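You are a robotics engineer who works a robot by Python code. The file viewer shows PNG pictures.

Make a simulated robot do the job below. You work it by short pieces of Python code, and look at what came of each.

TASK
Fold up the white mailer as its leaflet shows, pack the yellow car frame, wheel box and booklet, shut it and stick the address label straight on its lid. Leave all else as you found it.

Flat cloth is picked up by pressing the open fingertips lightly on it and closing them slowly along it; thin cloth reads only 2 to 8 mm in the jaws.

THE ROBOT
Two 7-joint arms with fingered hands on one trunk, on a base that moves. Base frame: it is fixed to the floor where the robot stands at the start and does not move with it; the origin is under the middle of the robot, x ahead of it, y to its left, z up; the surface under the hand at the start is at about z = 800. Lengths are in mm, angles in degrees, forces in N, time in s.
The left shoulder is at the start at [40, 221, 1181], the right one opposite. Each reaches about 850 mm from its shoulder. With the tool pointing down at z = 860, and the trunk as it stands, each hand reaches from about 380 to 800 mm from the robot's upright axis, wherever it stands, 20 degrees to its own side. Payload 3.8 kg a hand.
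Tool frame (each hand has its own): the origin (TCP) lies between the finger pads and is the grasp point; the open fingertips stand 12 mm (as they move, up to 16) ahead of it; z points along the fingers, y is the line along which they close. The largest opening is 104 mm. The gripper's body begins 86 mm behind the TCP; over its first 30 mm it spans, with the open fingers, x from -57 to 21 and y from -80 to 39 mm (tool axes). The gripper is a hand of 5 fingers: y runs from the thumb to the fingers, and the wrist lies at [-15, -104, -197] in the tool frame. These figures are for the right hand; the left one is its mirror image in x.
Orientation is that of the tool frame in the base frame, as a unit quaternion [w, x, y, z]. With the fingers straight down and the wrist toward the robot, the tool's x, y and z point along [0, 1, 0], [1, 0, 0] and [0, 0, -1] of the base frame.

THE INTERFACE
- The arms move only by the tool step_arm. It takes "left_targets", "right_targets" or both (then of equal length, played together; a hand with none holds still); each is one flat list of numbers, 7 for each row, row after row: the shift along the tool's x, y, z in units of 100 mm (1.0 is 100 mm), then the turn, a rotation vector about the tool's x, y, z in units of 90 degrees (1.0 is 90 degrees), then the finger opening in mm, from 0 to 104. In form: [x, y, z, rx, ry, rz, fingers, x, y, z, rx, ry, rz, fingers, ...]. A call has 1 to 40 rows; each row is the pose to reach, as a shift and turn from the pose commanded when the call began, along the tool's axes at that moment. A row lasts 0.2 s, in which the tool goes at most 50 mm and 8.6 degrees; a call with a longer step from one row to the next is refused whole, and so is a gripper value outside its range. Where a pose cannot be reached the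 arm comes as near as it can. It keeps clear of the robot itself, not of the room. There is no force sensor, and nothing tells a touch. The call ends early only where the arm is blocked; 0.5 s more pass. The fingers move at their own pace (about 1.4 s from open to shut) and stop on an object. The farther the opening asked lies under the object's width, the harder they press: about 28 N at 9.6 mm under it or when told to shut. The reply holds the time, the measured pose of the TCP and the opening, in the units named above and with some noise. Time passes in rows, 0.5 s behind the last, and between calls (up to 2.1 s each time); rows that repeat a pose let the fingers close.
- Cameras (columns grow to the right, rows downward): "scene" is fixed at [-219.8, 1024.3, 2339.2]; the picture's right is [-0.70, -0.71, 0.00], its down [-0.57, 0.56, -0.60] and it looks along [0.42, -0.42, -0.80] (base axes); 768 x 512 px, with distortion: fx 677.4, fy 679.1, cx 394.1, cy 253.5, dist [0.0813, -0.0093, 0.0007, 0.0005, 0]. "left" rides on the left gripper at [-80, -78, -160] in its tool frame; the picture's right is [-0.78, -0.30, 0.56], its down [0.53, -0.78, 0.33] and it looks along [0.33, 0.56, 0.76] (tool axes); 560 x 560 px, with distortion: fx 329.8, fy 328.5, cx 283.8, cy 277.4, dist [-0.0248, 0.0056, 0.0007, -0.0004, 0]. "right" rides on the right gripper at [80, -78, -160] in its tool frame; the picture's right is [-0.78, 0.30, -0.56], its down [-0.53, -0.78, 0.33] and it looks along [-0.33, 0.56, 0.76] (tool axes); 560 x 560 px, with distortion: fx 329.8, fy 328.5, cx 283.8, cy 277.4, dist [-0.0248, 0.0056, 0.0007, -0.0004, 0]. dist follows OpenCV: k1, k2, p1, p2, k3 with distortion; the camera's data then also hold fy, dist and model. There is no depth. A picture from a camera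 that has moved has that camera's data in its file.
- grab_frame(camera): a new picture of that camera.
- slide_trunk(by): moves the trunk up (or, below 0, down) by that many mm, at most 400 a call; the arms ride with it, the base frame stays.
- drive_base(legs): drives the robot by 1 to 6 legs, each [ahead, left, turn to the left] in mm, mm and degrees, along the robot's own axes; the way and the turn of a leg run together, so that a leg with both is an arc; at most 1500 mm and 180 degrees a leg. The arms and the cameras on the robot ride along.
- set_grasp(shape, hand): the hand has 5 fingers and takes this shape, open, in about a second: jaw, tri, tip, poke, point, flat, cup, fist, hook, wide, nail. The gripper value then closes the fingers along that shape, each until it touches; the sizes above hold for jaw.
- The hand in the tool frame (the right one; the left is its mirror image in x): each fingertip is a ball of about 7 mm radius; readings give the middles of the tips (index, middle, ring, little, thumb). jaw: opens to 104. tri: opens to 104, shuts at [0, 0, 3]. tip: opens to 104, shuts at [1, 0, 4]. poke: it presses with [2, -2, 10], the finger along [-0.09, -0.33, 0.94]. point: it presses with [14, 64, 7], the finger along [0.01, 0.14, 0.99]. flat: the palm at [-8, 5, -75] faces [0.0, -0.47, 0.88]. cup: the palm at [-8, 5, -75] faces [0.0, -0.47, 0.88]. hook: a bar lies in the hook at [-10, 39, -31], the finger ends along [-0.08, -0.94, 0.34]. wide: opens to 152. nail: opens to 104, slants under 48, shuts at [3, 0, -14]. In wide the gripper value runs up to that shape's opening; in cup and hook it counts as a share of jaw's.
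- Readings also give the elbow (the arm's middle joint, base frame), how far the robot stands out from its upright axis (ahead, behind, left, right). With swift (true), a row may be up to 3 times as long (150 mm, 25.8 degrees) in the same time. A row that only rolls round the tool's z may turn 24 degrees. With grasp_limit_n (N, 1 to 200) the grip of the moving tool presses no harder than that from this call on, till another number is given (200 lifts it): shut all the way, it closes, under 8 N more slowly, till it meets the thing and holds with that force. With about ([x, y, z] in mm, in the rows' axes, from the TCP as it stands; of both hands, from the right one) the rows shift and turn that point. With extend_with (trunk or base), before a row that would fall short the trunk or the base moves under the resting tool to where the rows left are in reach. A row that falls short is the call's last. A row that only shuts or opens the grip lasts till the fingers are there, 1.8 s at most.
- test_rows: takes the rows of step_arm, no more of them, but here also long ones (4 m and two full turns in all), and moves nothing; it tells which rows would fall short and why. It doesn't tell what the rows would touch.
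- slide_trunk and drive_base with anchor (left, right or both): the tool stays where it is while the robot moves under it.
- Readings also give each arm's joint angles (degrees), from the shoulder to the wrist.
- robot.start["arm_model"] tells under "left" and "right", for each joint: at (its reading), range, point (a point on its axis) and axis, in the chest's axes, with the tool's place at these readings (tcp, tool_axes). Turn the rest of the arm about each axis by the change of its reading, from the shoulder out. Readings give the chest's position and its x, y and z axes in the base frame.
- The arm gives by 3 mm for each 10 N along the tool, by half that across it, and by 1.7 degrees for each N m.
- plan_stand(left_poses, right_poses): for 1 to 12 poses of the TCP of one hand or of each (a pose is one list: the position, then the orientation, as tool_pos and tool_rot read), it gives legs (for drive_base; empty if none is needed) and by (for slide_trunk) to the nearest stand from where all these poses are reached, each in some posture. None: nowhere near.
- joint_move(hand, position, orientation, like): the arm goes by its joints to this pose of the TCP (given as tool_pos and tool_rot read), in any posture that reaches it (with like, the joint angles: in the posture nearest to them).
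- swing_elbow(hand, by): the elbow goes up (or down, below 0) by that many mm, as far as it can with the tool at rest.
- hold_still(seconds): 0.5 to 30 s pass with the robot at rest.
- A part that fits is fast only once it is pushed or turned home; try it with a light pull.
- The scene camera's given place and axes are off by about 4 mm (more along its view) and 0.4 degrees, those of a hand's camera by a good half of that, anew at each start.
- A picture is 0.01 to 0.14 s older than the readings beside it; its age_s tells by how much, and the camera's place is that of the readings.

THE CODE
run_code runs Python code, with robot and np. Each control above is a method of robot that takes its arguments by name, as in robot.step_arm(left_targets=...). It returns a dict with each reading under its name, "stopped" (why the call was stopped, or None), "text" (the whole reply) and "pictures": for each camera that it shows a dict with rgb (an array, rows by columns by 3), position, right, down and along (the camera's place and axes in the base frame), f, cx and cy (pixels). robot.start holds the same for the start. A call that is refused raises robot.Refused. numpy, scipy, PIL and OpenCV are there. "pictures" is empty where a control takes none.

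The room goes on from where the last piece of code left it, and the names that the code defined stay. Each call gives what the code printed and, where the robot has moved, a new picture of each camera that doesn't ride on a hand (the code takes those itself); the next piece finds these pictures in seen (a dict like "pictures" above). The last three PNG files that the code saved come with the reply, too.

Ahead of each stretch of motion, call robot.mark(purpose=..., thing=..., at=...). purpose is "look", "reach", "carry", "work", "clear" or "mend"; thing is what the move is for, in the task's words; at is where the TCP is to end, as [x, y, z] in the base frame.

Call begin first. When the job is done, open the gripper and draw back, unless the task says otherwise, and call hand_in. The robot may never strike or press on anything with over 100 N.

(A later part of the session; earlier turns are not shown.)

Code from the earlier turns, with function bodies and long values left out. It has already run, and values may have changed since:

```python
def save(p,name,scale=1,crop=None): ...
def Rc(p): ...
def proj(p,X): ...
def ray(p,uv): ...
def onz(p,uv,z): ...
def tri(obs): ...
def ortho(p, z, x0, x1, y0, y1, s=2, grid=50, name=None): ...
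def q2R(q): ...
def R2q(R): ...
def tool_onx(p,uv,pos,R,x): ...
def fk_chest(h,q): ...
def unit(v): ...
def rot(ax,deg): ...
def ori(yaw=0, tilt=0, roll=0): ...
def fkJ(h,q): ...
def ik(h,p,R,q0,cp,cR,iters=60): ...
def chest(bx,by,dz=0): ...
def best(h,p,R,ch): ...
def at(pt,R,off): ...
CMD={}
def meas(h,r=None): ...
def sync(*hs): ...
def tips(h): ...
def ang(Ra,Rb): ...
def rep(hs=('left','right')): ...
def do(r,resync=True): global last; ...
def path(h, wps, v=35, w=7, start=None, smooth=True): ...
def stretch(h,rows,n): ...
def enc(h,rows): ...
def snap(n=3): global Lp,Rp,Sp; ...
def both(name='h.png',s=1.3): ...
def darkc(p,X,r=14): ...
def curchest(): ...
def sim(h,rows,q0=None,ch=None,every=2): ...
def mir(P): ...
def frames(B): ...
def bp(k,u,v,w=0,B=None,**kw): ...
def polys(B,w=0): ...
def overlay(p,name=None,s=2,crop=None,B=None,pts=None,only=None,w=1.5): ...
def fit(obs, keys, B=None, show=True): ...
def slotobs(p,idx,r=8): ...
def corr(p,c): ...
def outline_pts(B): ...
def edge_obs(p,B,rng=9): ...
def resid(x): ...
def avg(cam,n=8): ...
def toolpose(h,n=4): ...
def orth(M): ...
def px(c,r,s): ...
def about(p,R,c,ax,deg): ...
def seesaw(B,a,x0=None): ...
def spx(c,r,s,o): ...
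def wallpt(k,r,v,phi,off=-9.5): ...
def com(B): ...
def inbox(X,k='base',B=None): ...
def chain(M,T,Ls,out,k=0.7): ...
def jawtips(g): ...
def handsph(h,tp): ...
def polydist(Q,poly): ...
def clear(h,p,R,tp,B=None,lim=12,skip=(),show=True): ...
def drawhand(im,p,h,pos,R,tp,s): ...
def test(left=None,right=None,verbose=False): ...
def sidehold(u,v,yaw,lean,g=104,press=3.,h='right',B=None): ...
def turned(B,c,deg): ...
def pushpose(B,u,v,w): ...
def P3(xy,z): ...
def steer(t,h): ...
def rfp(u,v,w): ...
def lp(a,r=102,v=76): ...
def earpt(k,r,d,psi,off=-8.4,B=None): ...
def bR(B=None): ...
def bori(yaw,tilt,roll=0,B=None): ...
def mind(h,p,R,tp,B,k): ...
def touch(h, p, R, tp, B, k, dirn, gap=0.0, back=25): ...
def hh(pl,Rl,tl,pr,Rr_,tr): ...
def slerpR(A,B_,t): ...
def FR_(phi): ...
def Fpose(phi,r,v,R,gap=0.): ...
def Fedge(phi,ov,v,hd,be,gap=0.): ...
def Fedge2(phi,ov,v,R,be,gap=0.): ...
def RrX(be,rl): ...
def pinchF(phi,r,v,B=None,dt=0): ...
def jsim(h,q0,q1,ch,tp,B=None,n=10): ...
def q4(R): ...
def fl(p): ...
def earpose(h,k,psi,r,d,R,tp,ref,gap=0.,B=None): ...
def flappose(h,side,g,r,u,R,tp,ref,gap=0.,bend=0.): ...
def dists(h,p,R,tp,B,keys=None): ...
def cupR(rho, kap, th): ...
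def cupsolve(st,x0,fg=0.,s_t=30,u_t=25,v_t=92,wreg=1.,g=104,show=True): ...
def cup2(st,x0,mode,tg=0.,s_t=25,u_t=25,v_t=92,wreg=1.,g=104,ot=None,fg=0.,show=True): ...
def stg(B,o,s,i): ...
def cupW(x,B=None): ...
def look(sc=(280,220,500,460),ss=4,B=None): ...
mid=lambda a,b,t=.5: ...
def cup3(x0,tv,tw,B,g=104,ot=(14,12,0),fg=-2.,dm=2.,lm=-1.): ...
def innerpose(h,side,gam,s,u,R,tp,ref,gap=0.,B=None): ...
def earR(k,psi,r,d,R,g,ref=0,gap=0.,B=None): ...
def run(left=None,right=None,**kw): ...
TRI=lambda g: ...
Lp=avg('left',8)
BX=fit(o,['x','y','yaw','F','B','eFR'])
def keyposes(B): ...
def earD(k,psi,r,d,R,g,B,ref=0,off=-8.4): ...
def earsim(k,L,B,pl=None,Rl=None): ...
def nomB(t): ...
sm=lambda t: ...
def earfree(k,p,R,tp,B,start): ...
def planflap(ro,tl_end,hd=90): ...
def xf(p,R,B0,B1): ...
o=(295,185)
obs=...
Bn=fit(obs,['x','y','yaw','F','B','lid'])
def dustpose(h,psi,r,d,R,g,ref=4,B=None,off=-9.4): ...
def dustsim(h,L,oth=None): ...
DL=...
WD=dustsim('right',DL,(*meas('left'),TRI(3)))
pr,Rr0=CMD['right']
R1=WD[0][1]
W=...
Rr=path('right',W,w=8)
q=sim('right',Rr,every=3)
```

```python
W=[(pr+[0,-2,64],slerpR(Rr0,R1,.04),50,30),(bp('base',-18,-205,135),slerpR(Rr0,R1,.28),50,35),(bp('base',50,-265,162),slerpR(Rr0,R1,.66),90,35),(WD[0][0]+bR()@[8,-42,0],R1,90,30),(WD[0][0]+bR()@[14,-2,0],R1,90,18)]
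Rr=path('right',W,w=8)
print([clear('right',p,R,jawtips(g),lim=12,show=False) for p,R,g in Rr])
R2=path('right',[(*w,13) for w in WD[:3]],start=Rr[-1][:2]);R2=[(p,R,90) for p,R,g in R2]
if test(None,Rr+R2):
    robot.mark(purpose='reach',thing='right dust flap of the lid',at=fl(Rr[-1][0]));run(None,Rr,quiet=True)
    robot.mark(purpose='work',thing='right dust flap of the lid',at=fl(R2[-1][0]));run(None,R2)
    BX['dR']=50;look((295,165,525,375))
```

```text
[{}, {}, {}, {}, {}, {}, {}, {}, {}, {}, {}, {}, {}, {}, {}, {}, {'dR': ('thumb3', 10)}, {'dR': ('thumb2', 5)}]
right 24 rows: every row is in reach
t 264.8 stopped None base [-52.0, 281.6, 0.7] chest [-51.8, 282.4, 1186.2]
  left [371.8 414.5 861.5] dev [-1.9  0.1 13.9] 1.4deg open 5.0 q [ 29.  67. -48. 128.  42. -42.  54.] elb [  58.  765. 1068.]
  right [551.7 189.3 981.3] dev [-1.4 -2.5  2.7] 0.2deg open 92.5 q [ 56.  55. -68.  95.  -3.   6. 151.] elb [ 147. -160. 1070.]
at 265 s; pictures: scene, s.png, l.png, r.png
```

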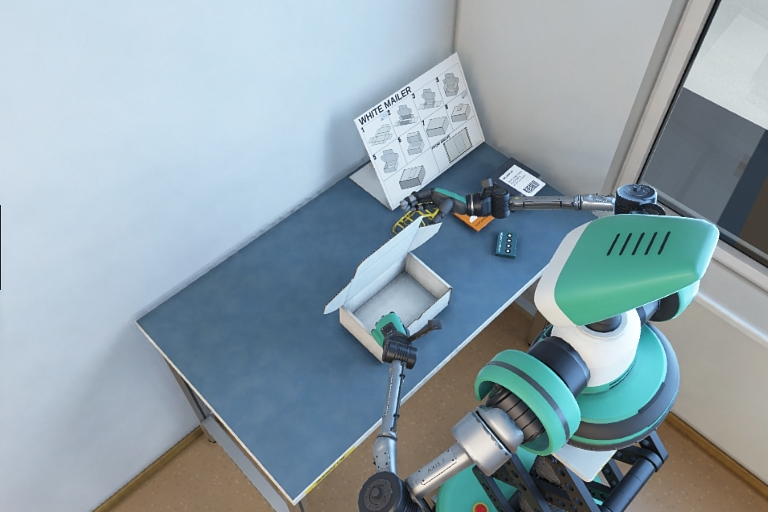

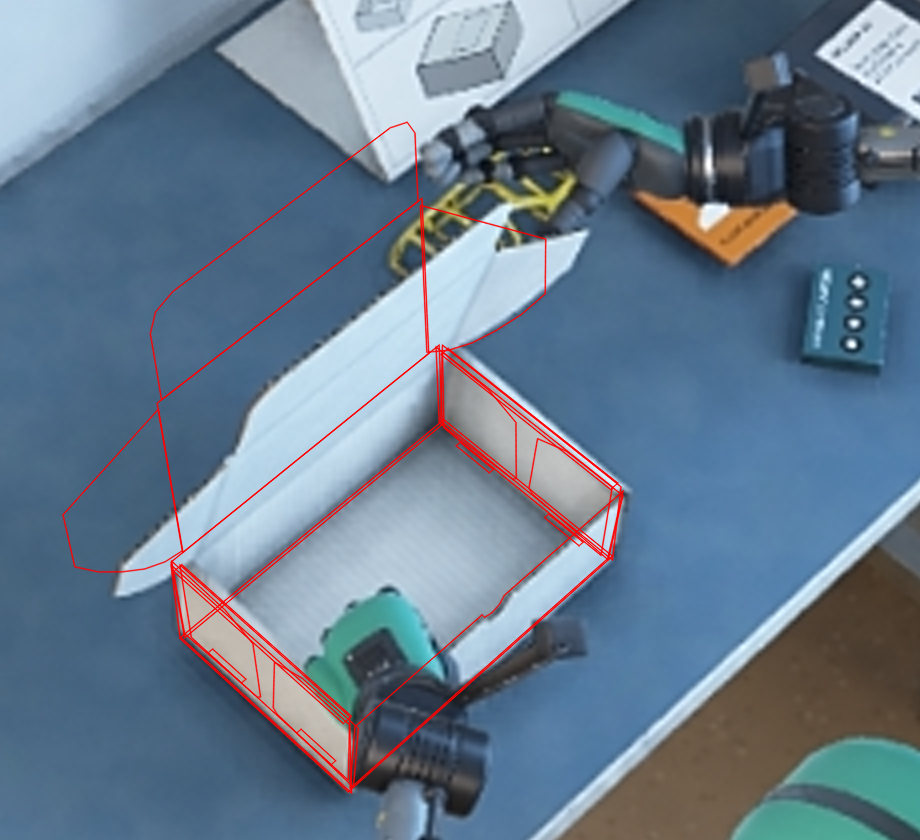

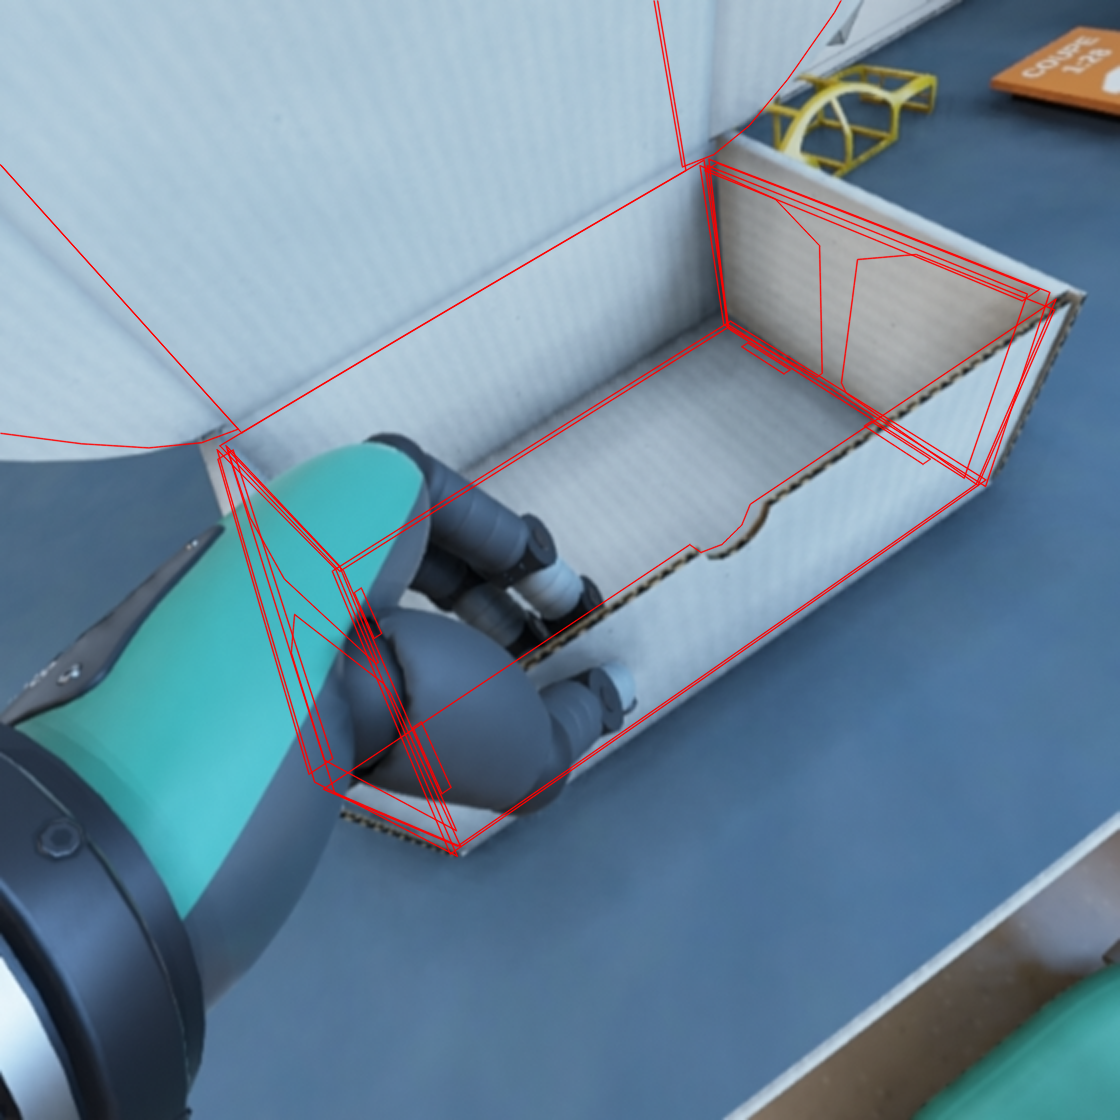

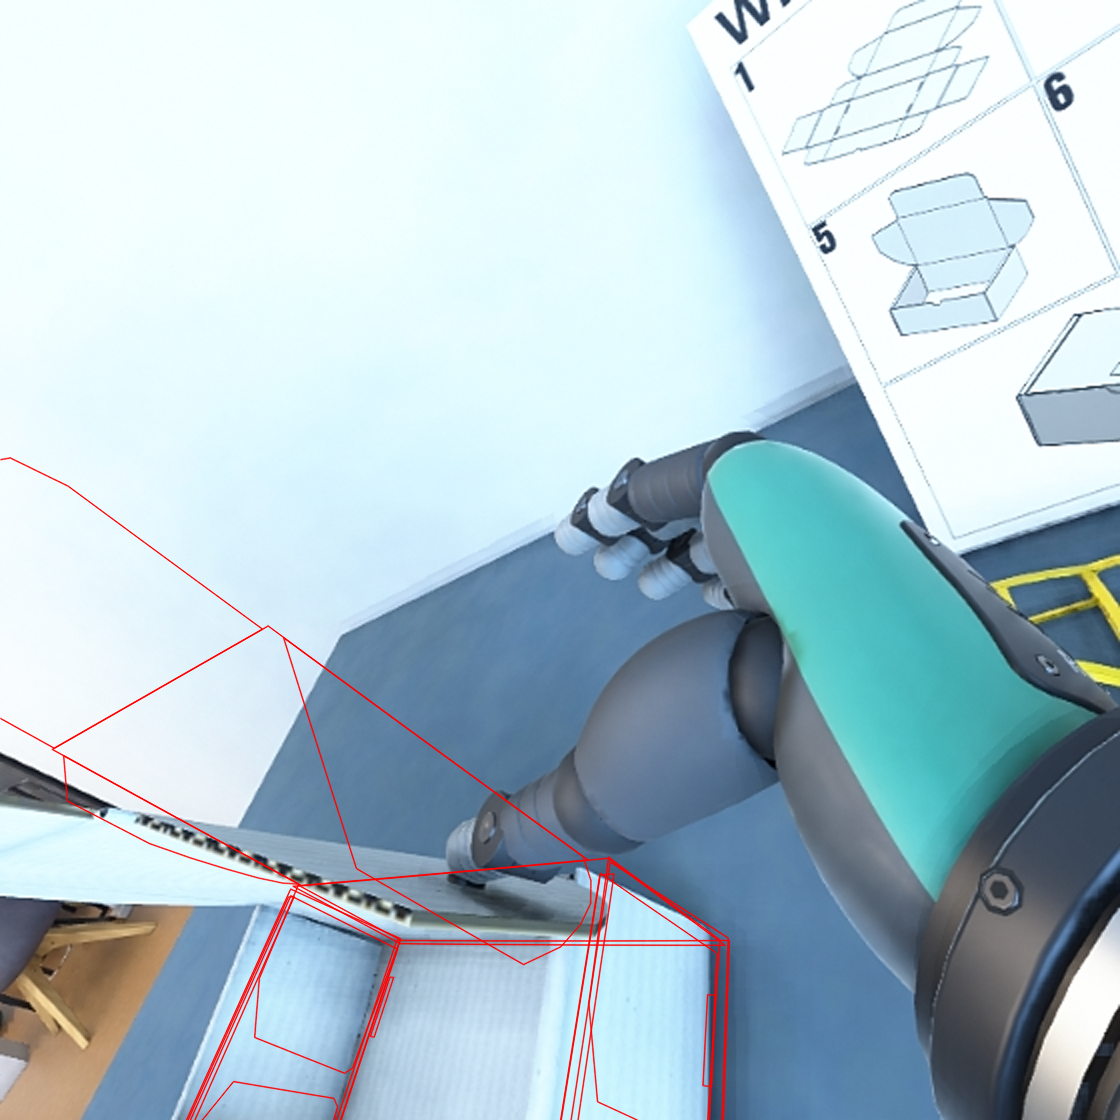

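```python
save(Sp,'s2.png',6,(315,205,465,370));save(Lp,'l2.png',4,(290,30,560,290))
```

```text
at 265 s; pictures: s2.png, l2.png
```

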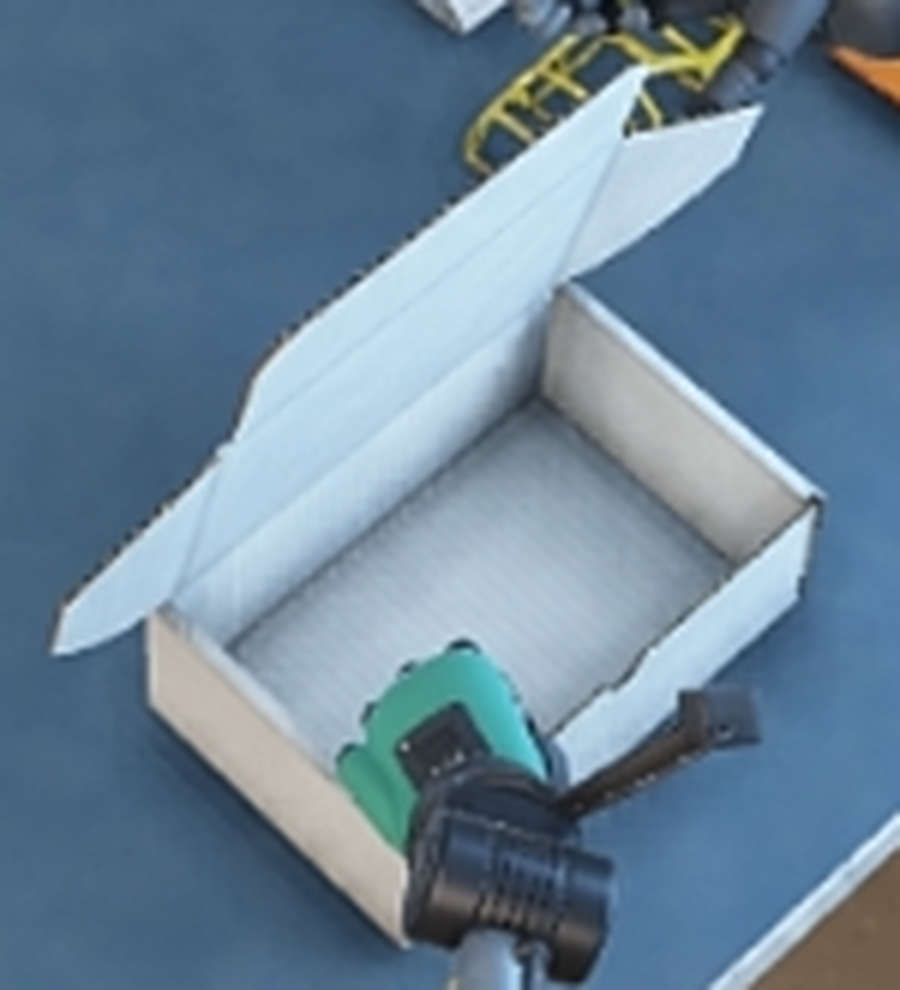

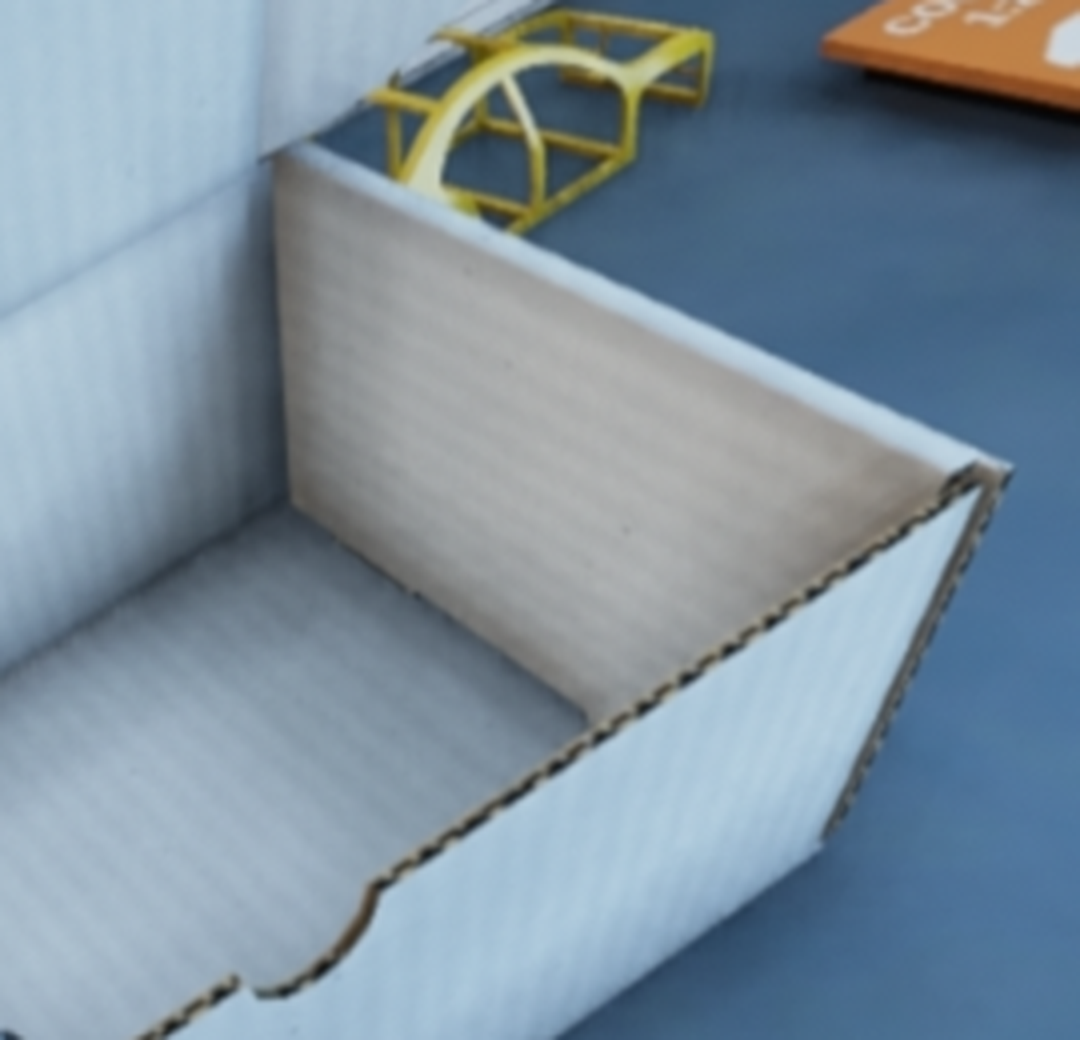

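```python
o=(315,205);ol=(290,30)
obs=[(Sp,'dR',(289.5,-190.5),spx(762,107,6,o)),(Sp,'dR',(235.5,-190.5),spx(740,160,6,o)),(Sp,'dL',(289.5,190.5),spx(62,608,6,o)),(Sp,'dL',(235.5,190.5),spx(54,654,6,o)),(Sp,'dL',(316.5,111.5),spx(222,455,6,o)),(Sp,'dR',(316.5,-111.5),spx(624,141,6,o)),(Sp,'base',(-81,125.5,-1),spx(408,948,6,o)),(Sp,'base',(81,125.5,-1),spx(151,706,6,o)),(Sp,'base',(-81,-125.5,-1),spx(800,596,6,o)),(Sp,'F',(-167.5,-121.5),spx(812,503,6,o)),(Sp,'oR',(-81,-212.5),spx(824,497,6,o)),(Sp,'oL',(81,212.5),spx(148,618,6,o)),(Sp,'iR',(74,-305),spx(541,396,6,o)),
(Lp,'F',(-167.5,10),spx(237,982,4,ol)),(Lp,'F',(-167.5,-10),spx(374,888,4,ol)),(Lp,'F',(-167.5,-121.5),spx(978,478,4,ol)),(Lp,'oR',(-81,-212.5),spx(1010,468,4,ol)),(Lp,'base',(-81,-125.5,-1),spx(828,842,4,ol)),(Lp,'base',(-81,125.5,-1),px(465,857,2)),(Lp,'lid',(167.5,-111.5),spx(260,162,4,ol)),(Lp,'iR',(74,-305),spx(293,503,4,ol))]
Bn=fit(obs,['x','y','z','yaw','pitch','roll','F','B','lid','dR','oR','dL'])
print([bp('base',u,v,B=Bn).round(1) for u in(-79.5,79.5) for v in (-124.5,124.5)])
print(inbox(tips('right'),'dR',Bn).round(1))
overlay(Sp,'s.png',6,(315,205,465,370),Bn);
```

```text
{'x': 453.1, 'y': 358.3, 'z': 807.2, 'yaw': 0.7, 'pitch': -5.0, 'roll': -0.6, 'F': 90.5, 'B': 93.0, 'lid': 7.2, 'dR': 17.0, 'oR': 89.6, 'dL': -0.5} res [ 1.1 -0.6 -0.3  0.2  0.6 -0.4 -0.1  0.   0.5  0.5 -0.5 -0.8  0.2  0.9 -0.2 -0.4  1.  -0.5  1.5 -1.1  1.1 -0.4  0.1 -2.1  1.2 -2.   2.1 -1.1 -2.   1.8 -0.3
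 -0.5 -0.1  0.6  0.5 -0.5 -1.2  0.7 -1.5  2.5  1.  -2.4]
[array([375.3, 232.8, 801.6]), array([372.4, 481.8, 799. ]), array([533.7, 234.8, 815.4]), array([530.8, 483.7, 812.9])]
[[ 227.9 -142.8 -115.5]
 [ 211.7 -148.7 -112.3]
 [ 197.3 -156.5 -110.8]
 [ 187.  -175.5 -109.3]
 [ 246.4 -156.7  -13.5]]
at 265 s; pictures: s.png
```

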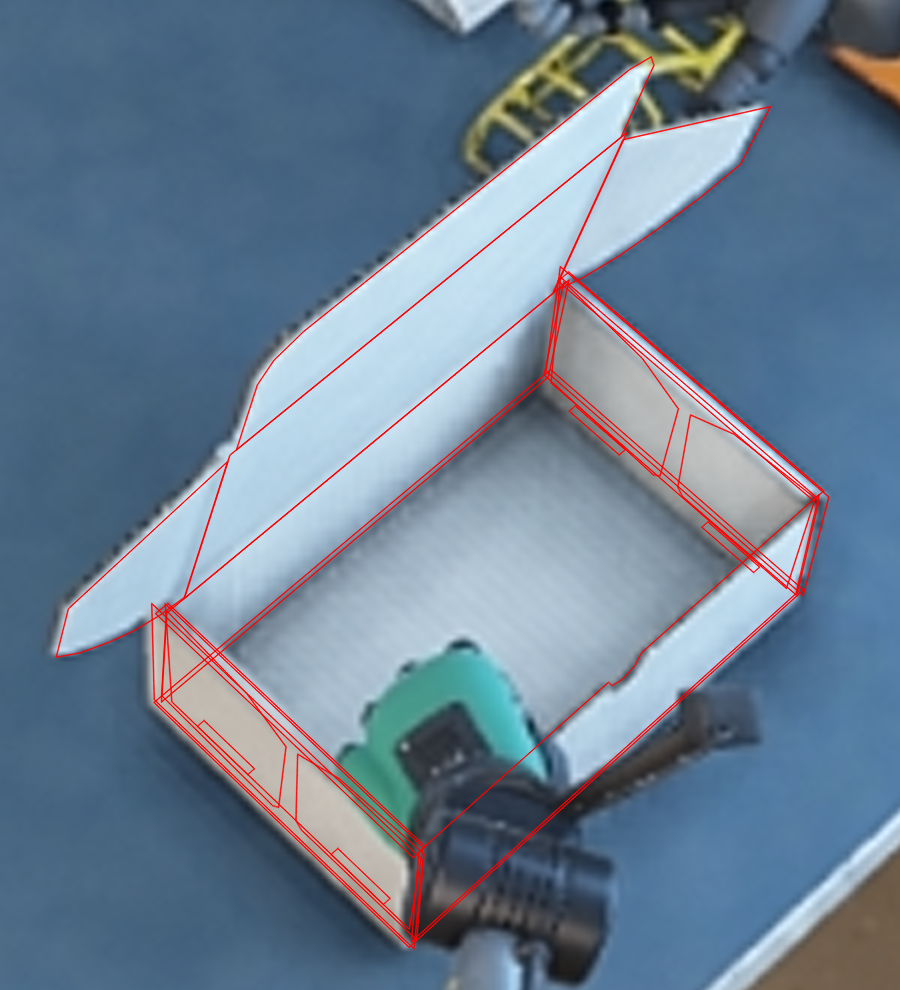

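```python
R2=path('right',[(*w,11) for w in WD[3:5]]);R2=[(p,R,90) for p,R,g in R2]
if test(None,R2):
    robot.mark(purpose='work',thing='right dust flap of the lid',at=fl(R2[-1][0]));run(None,R2)
    BX['dR']=100;look((295,165,525,375))
```

```text
right 6 rows: every row is in reach
t 266.5 stopped None base [-52.0, 281.6, 0.7] chest [-51.0, 282.1, 1186.6]
  left [371.6 415.6 858.6] dev [-2.1  1.2 11. ] 1.1deg open 5.8 q [ 28.  67. -48. 128.  42. -42.  54.] elb [  58.  766. 1068.]
  right [535.1 235.9 981. ] dev [ 1.  -7.5  2.2] 0.8deg open 90.9 q [ 62.  52. -75.  96.  -2.   4. 152.] elb [ 164. -150. 1074.]
at 267 s; pictures: scene, s.png, l.png, r.png
```

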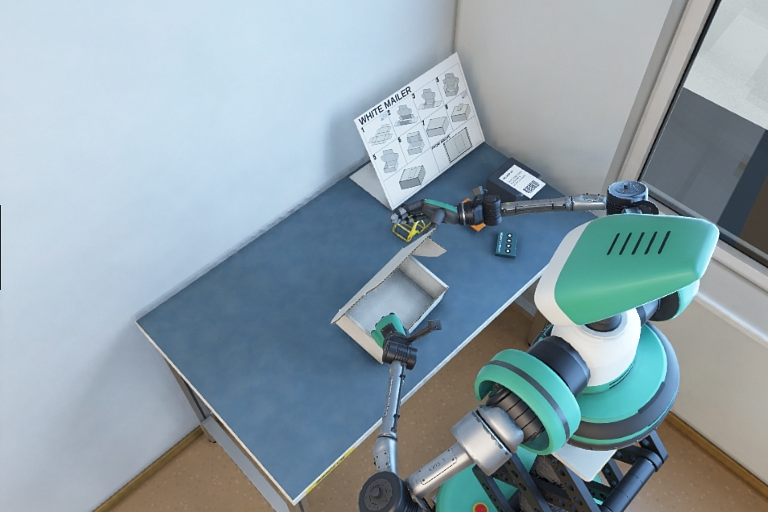

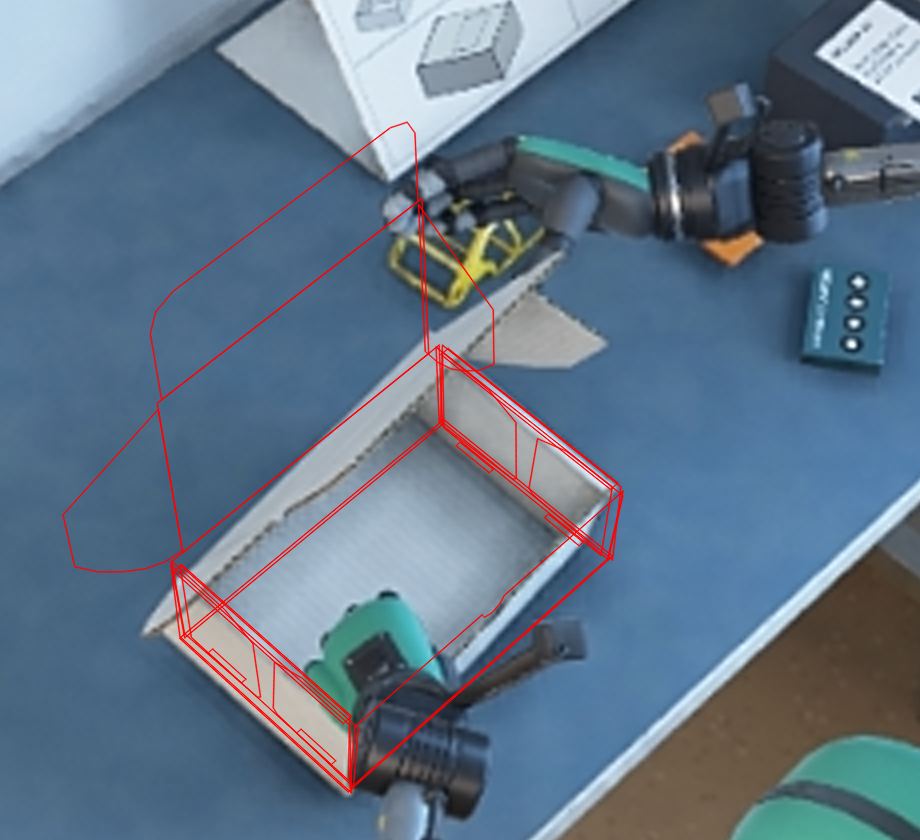

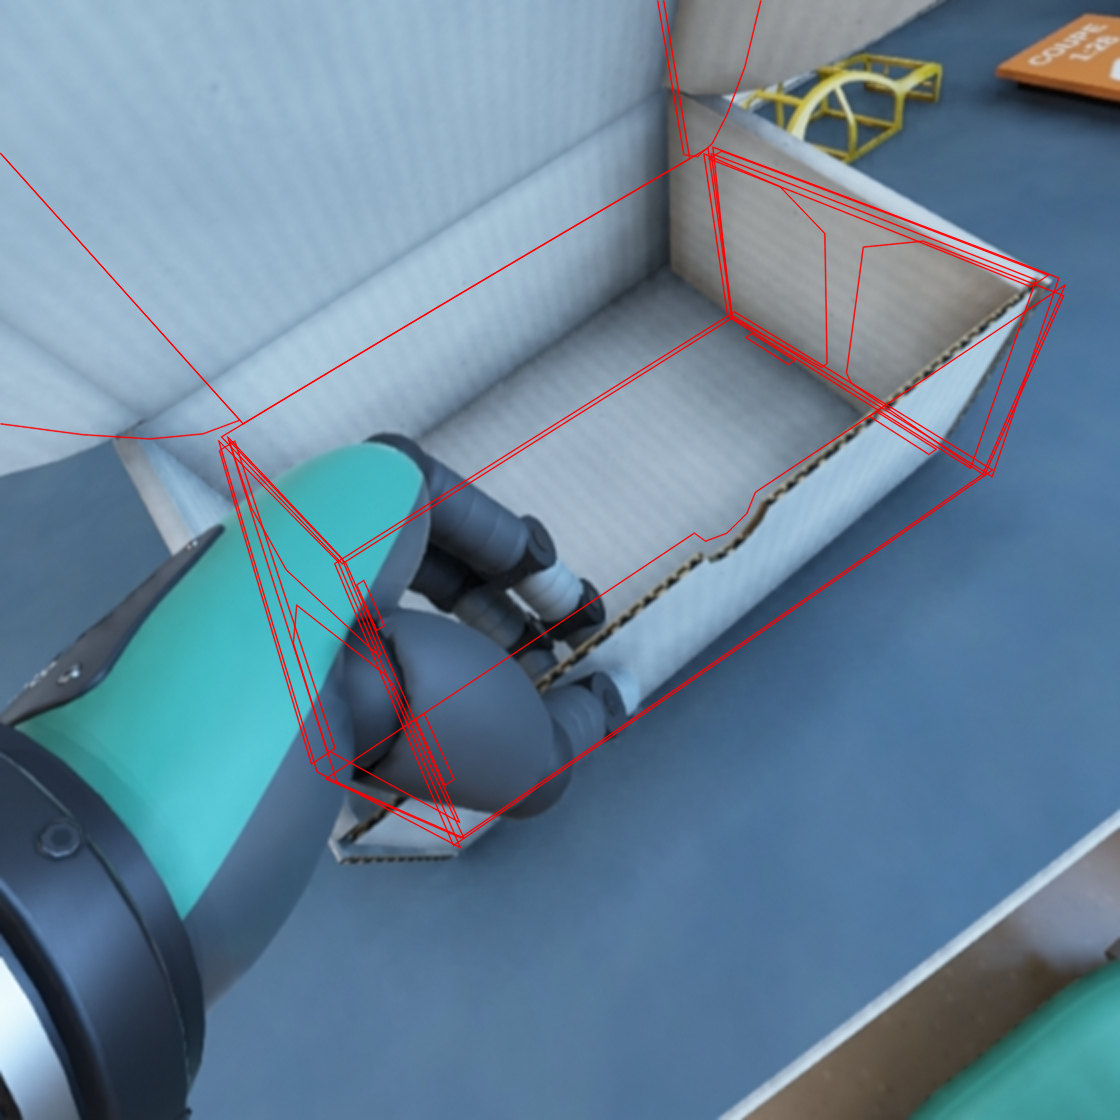

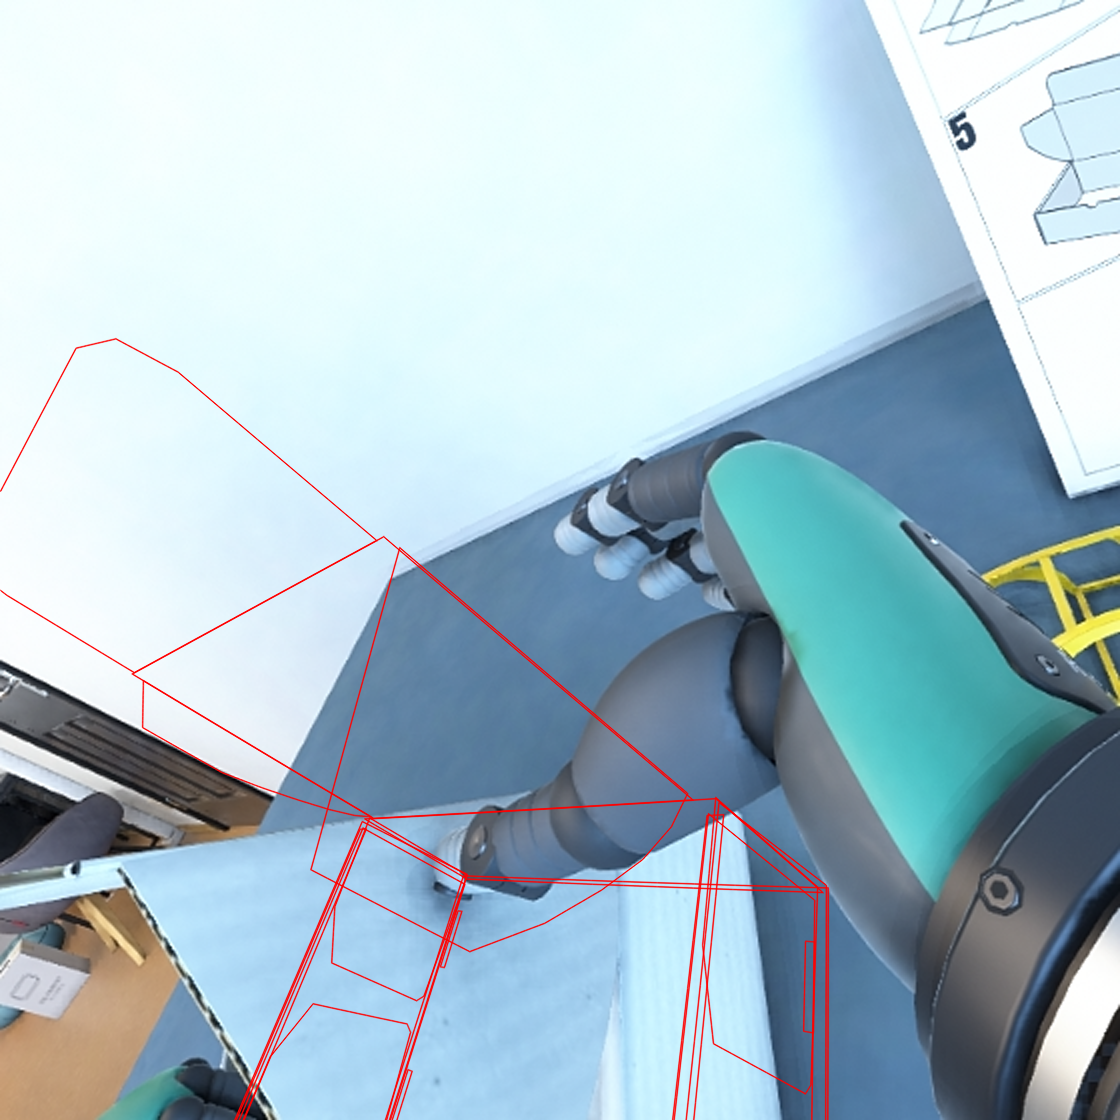

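```python
save(Sp,'s2.png',6,(315,205,465,370));save(Lp,'l2.png',2)
```

```text
at 267 s; pictures: s2.png, l2.png
```

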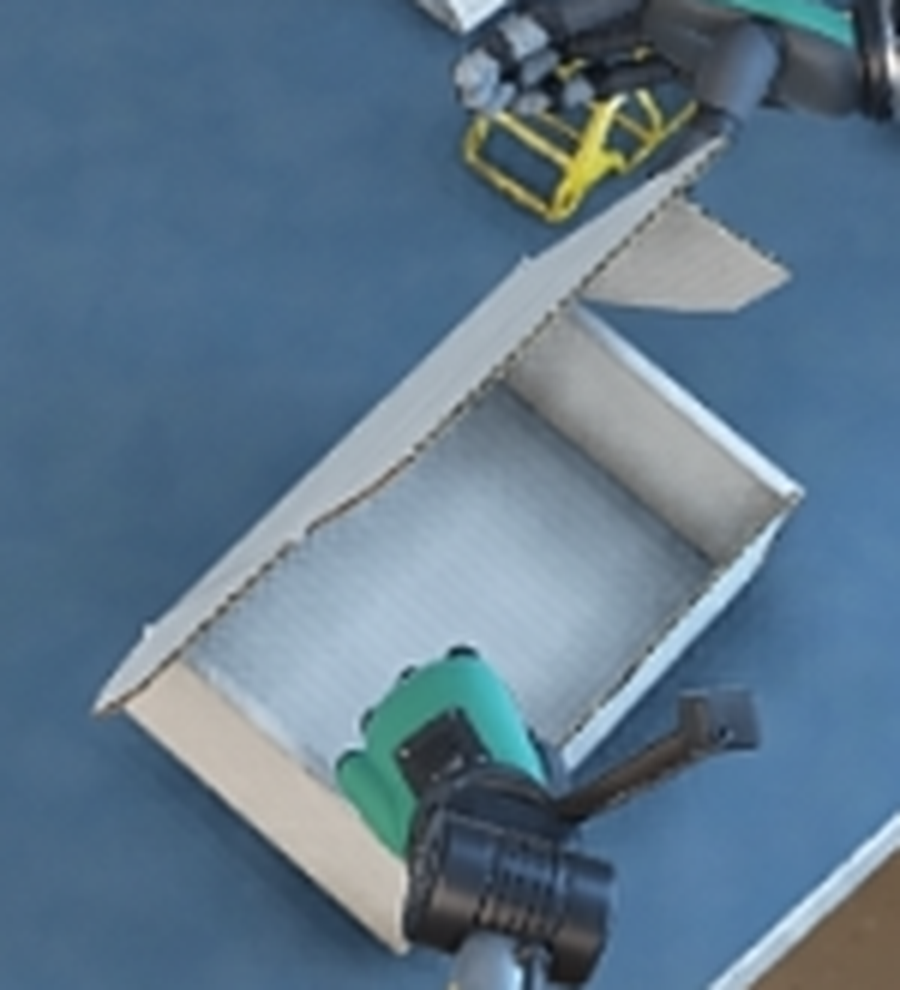

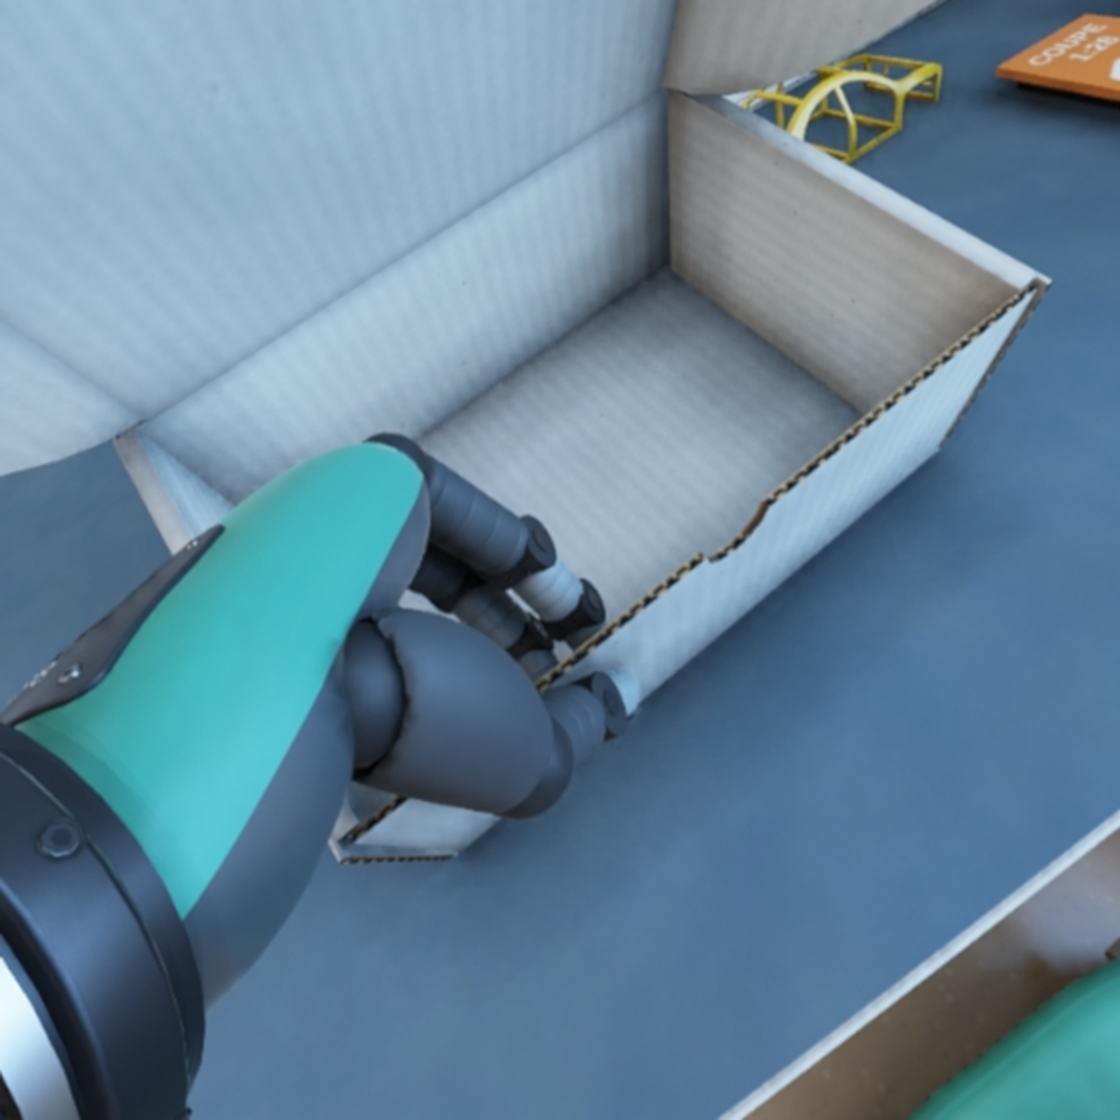

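```python
obs=[(Sp,'dR',(289.5,-190.5),spx(792,275,6,o)),(Sp,'dR',(235.5,-190.5),spx(737,311,6,o)),(Sp,'dL',(289.5,190.5),spx(95,712,6,o)),(Sp,'dL',(316.5,111.5),spx(295,540,6,o)),(Sp,'dR',(316.5,-111.5),spx(684,192,6,o)),(Sp,'base',(-81,125.5,-1),spx(402,952,6,o)),(Sp,'oR',(-81,-212.5),spx(804,491,6,o)),(Sp,'oL',(81,212.5),spx(146,628,6,o)),(Sp,'oR',(81,-212.5),spx(526,259,6,o)),
(Lp,'F',(-167.5,10),px(701,556,2)),(Lp,'F',(-167.5,-10),px(767,504,2)),(Lp,'F',(-167.5,-121.5),px(1035,285,2)),(Lp,'oR',(-81,-212.5),px(1049,281,2)),(Lp,'base',(-81,-125.5,-1),px(942,449,2)),(Lp,'base',(-81,125.5,-1),px(459,855,2)),(Lp,'lid',(167.5,-111.5),px(666,88,2)),(Lp,'iR',(74,-305),px(670,266,2)),(Lp,'oL',(-81,212.5),px(340,861,2)),(Lp,'lid',(167.5,111.5),px(145,421,2)),(Rp,'dR',(316.5,-111.5),px(118,868,2))]
Bn=fit(obs,['x','y','z','yaw','pitch','roll','F','B','lid','dR','dL'],Bn)
print([bp('base',u,v,B=Bn).round(1) for u in(-79.5,79.5) for v in (-124.5,124.5)])
print(inbox(tips('right'),'dR',Bn).round(1),inbox(tips('left'),'F',Bn).round(1))
overlay(Sp,'s.png',6,(315,205,465,370),Bn);
```

```text
{'x': 461.9, 'y': 371.4, 'z': 820.5, 'yaw': 6.1, 'pitch': -14.0, 'roll': -0.3, 'F': 90.5, 'B': 91.8, 'lid': 13.8, 'dR': 65.7, 'dL': -1.9} res [ 0.1  0.2 -0.1 -0.2  5.7 -4.9  0.  -0.8 -4.7 -2.5 -0.2  1.3  0.7 -0.3 -0.3 -0.2  0.  -1.4  1.9 -1.  -3.   2.1  0.5 -0.6  0.9  0.2 -0.7 -0.9 -3.3  1.7 -4.
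  1.6  1.8 -1.6  1.2 -0.7  2.7  0.4 -0.7  0.7]
[array([398.3, 239.4, 802. ]), array([372. , 487. , 800.6]), array([551.7, 255.8, 840.4]), array([525.4, 503.5, 839. ])]
[[ 192.1  -53.   -65.9]
 [ 177.8  -63.2  -66.4]
 [ 165.   -72.9  -69.6]
 [ 157.1  -89.   -81.7]
 [ 240.6 -131.6  -11.3]] [[-137.8   44.8    8.1]
 [-131.8   62.9    9.2]
 [-187.    99.9   25.5]
 [-187.4  112.2   27.4]
 [-140.4   51.3   -3.1]]
at 267 s; pictures: s.png
```

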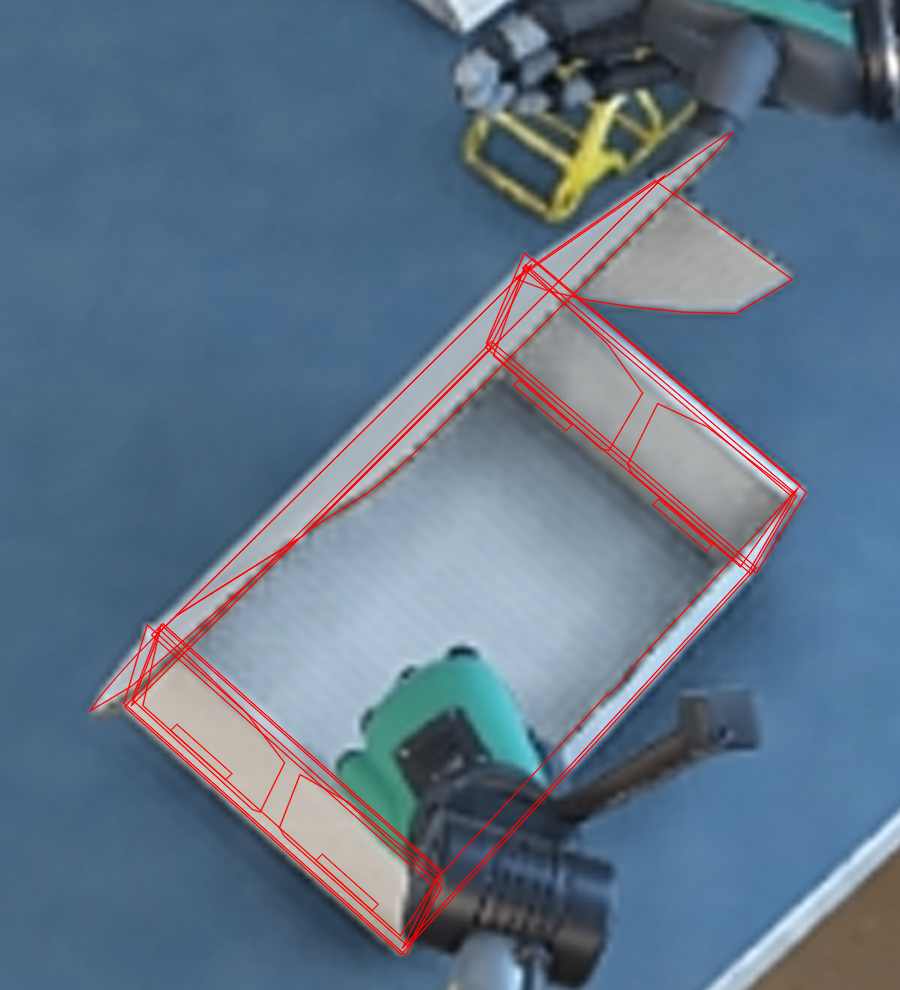

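```python
BX.update(x=464.5,y=371.6,z=801.3,yaw=6.1,pitch=0,roll=0,F=89,B=88,lid=3,dR=45)
pl,Rl=CMD['left'];pl2=np.array([387,416,846.5])
p45,R45,t,B=dustpose('right',45,85,64,bori(-4,10,78),90)
print(p45,CMD['right'][0])
Rr=path('right',[(CMD['right'][0]+[6,-14,0],None,90,8),(p45,R45,90,10)])
Lr=path('left',[(pl2,Rl,0,2.5)])
if test(Lr,Rr):
    robot.mark(purpose='mend',thing='white mailer',at=fl(p45));run(Lr,Rr);look((295,165,525,375))
```

```text
[575.5 204.1 976. ] [534.1 243.4 978.8]
left 6 rows: every row is in reach
right 7 rows: every row is in reach
t 268.5 stopped None base [-52.0, 281.6, 0.7] chest [-52.1, 282.3, 1186.1]
  left [383.8 417.2 858.9] dev [-3.2  1.2 12.4] 0.7deg open 5.7 q [ 31.  65. -48. 125.  45. -43.  50.] elb [  63.  765. 1061.]
  right [574.6 205.7 978.7] dev [-0.9  1.6  2.7] 0.2deg open 90.9 q [ 62.  50. -73.  87.  -1.   9. 150.] elb [ 170. -144. 1072.]
at 268 s; pictures: scene, s.png, l.png, r.png
```

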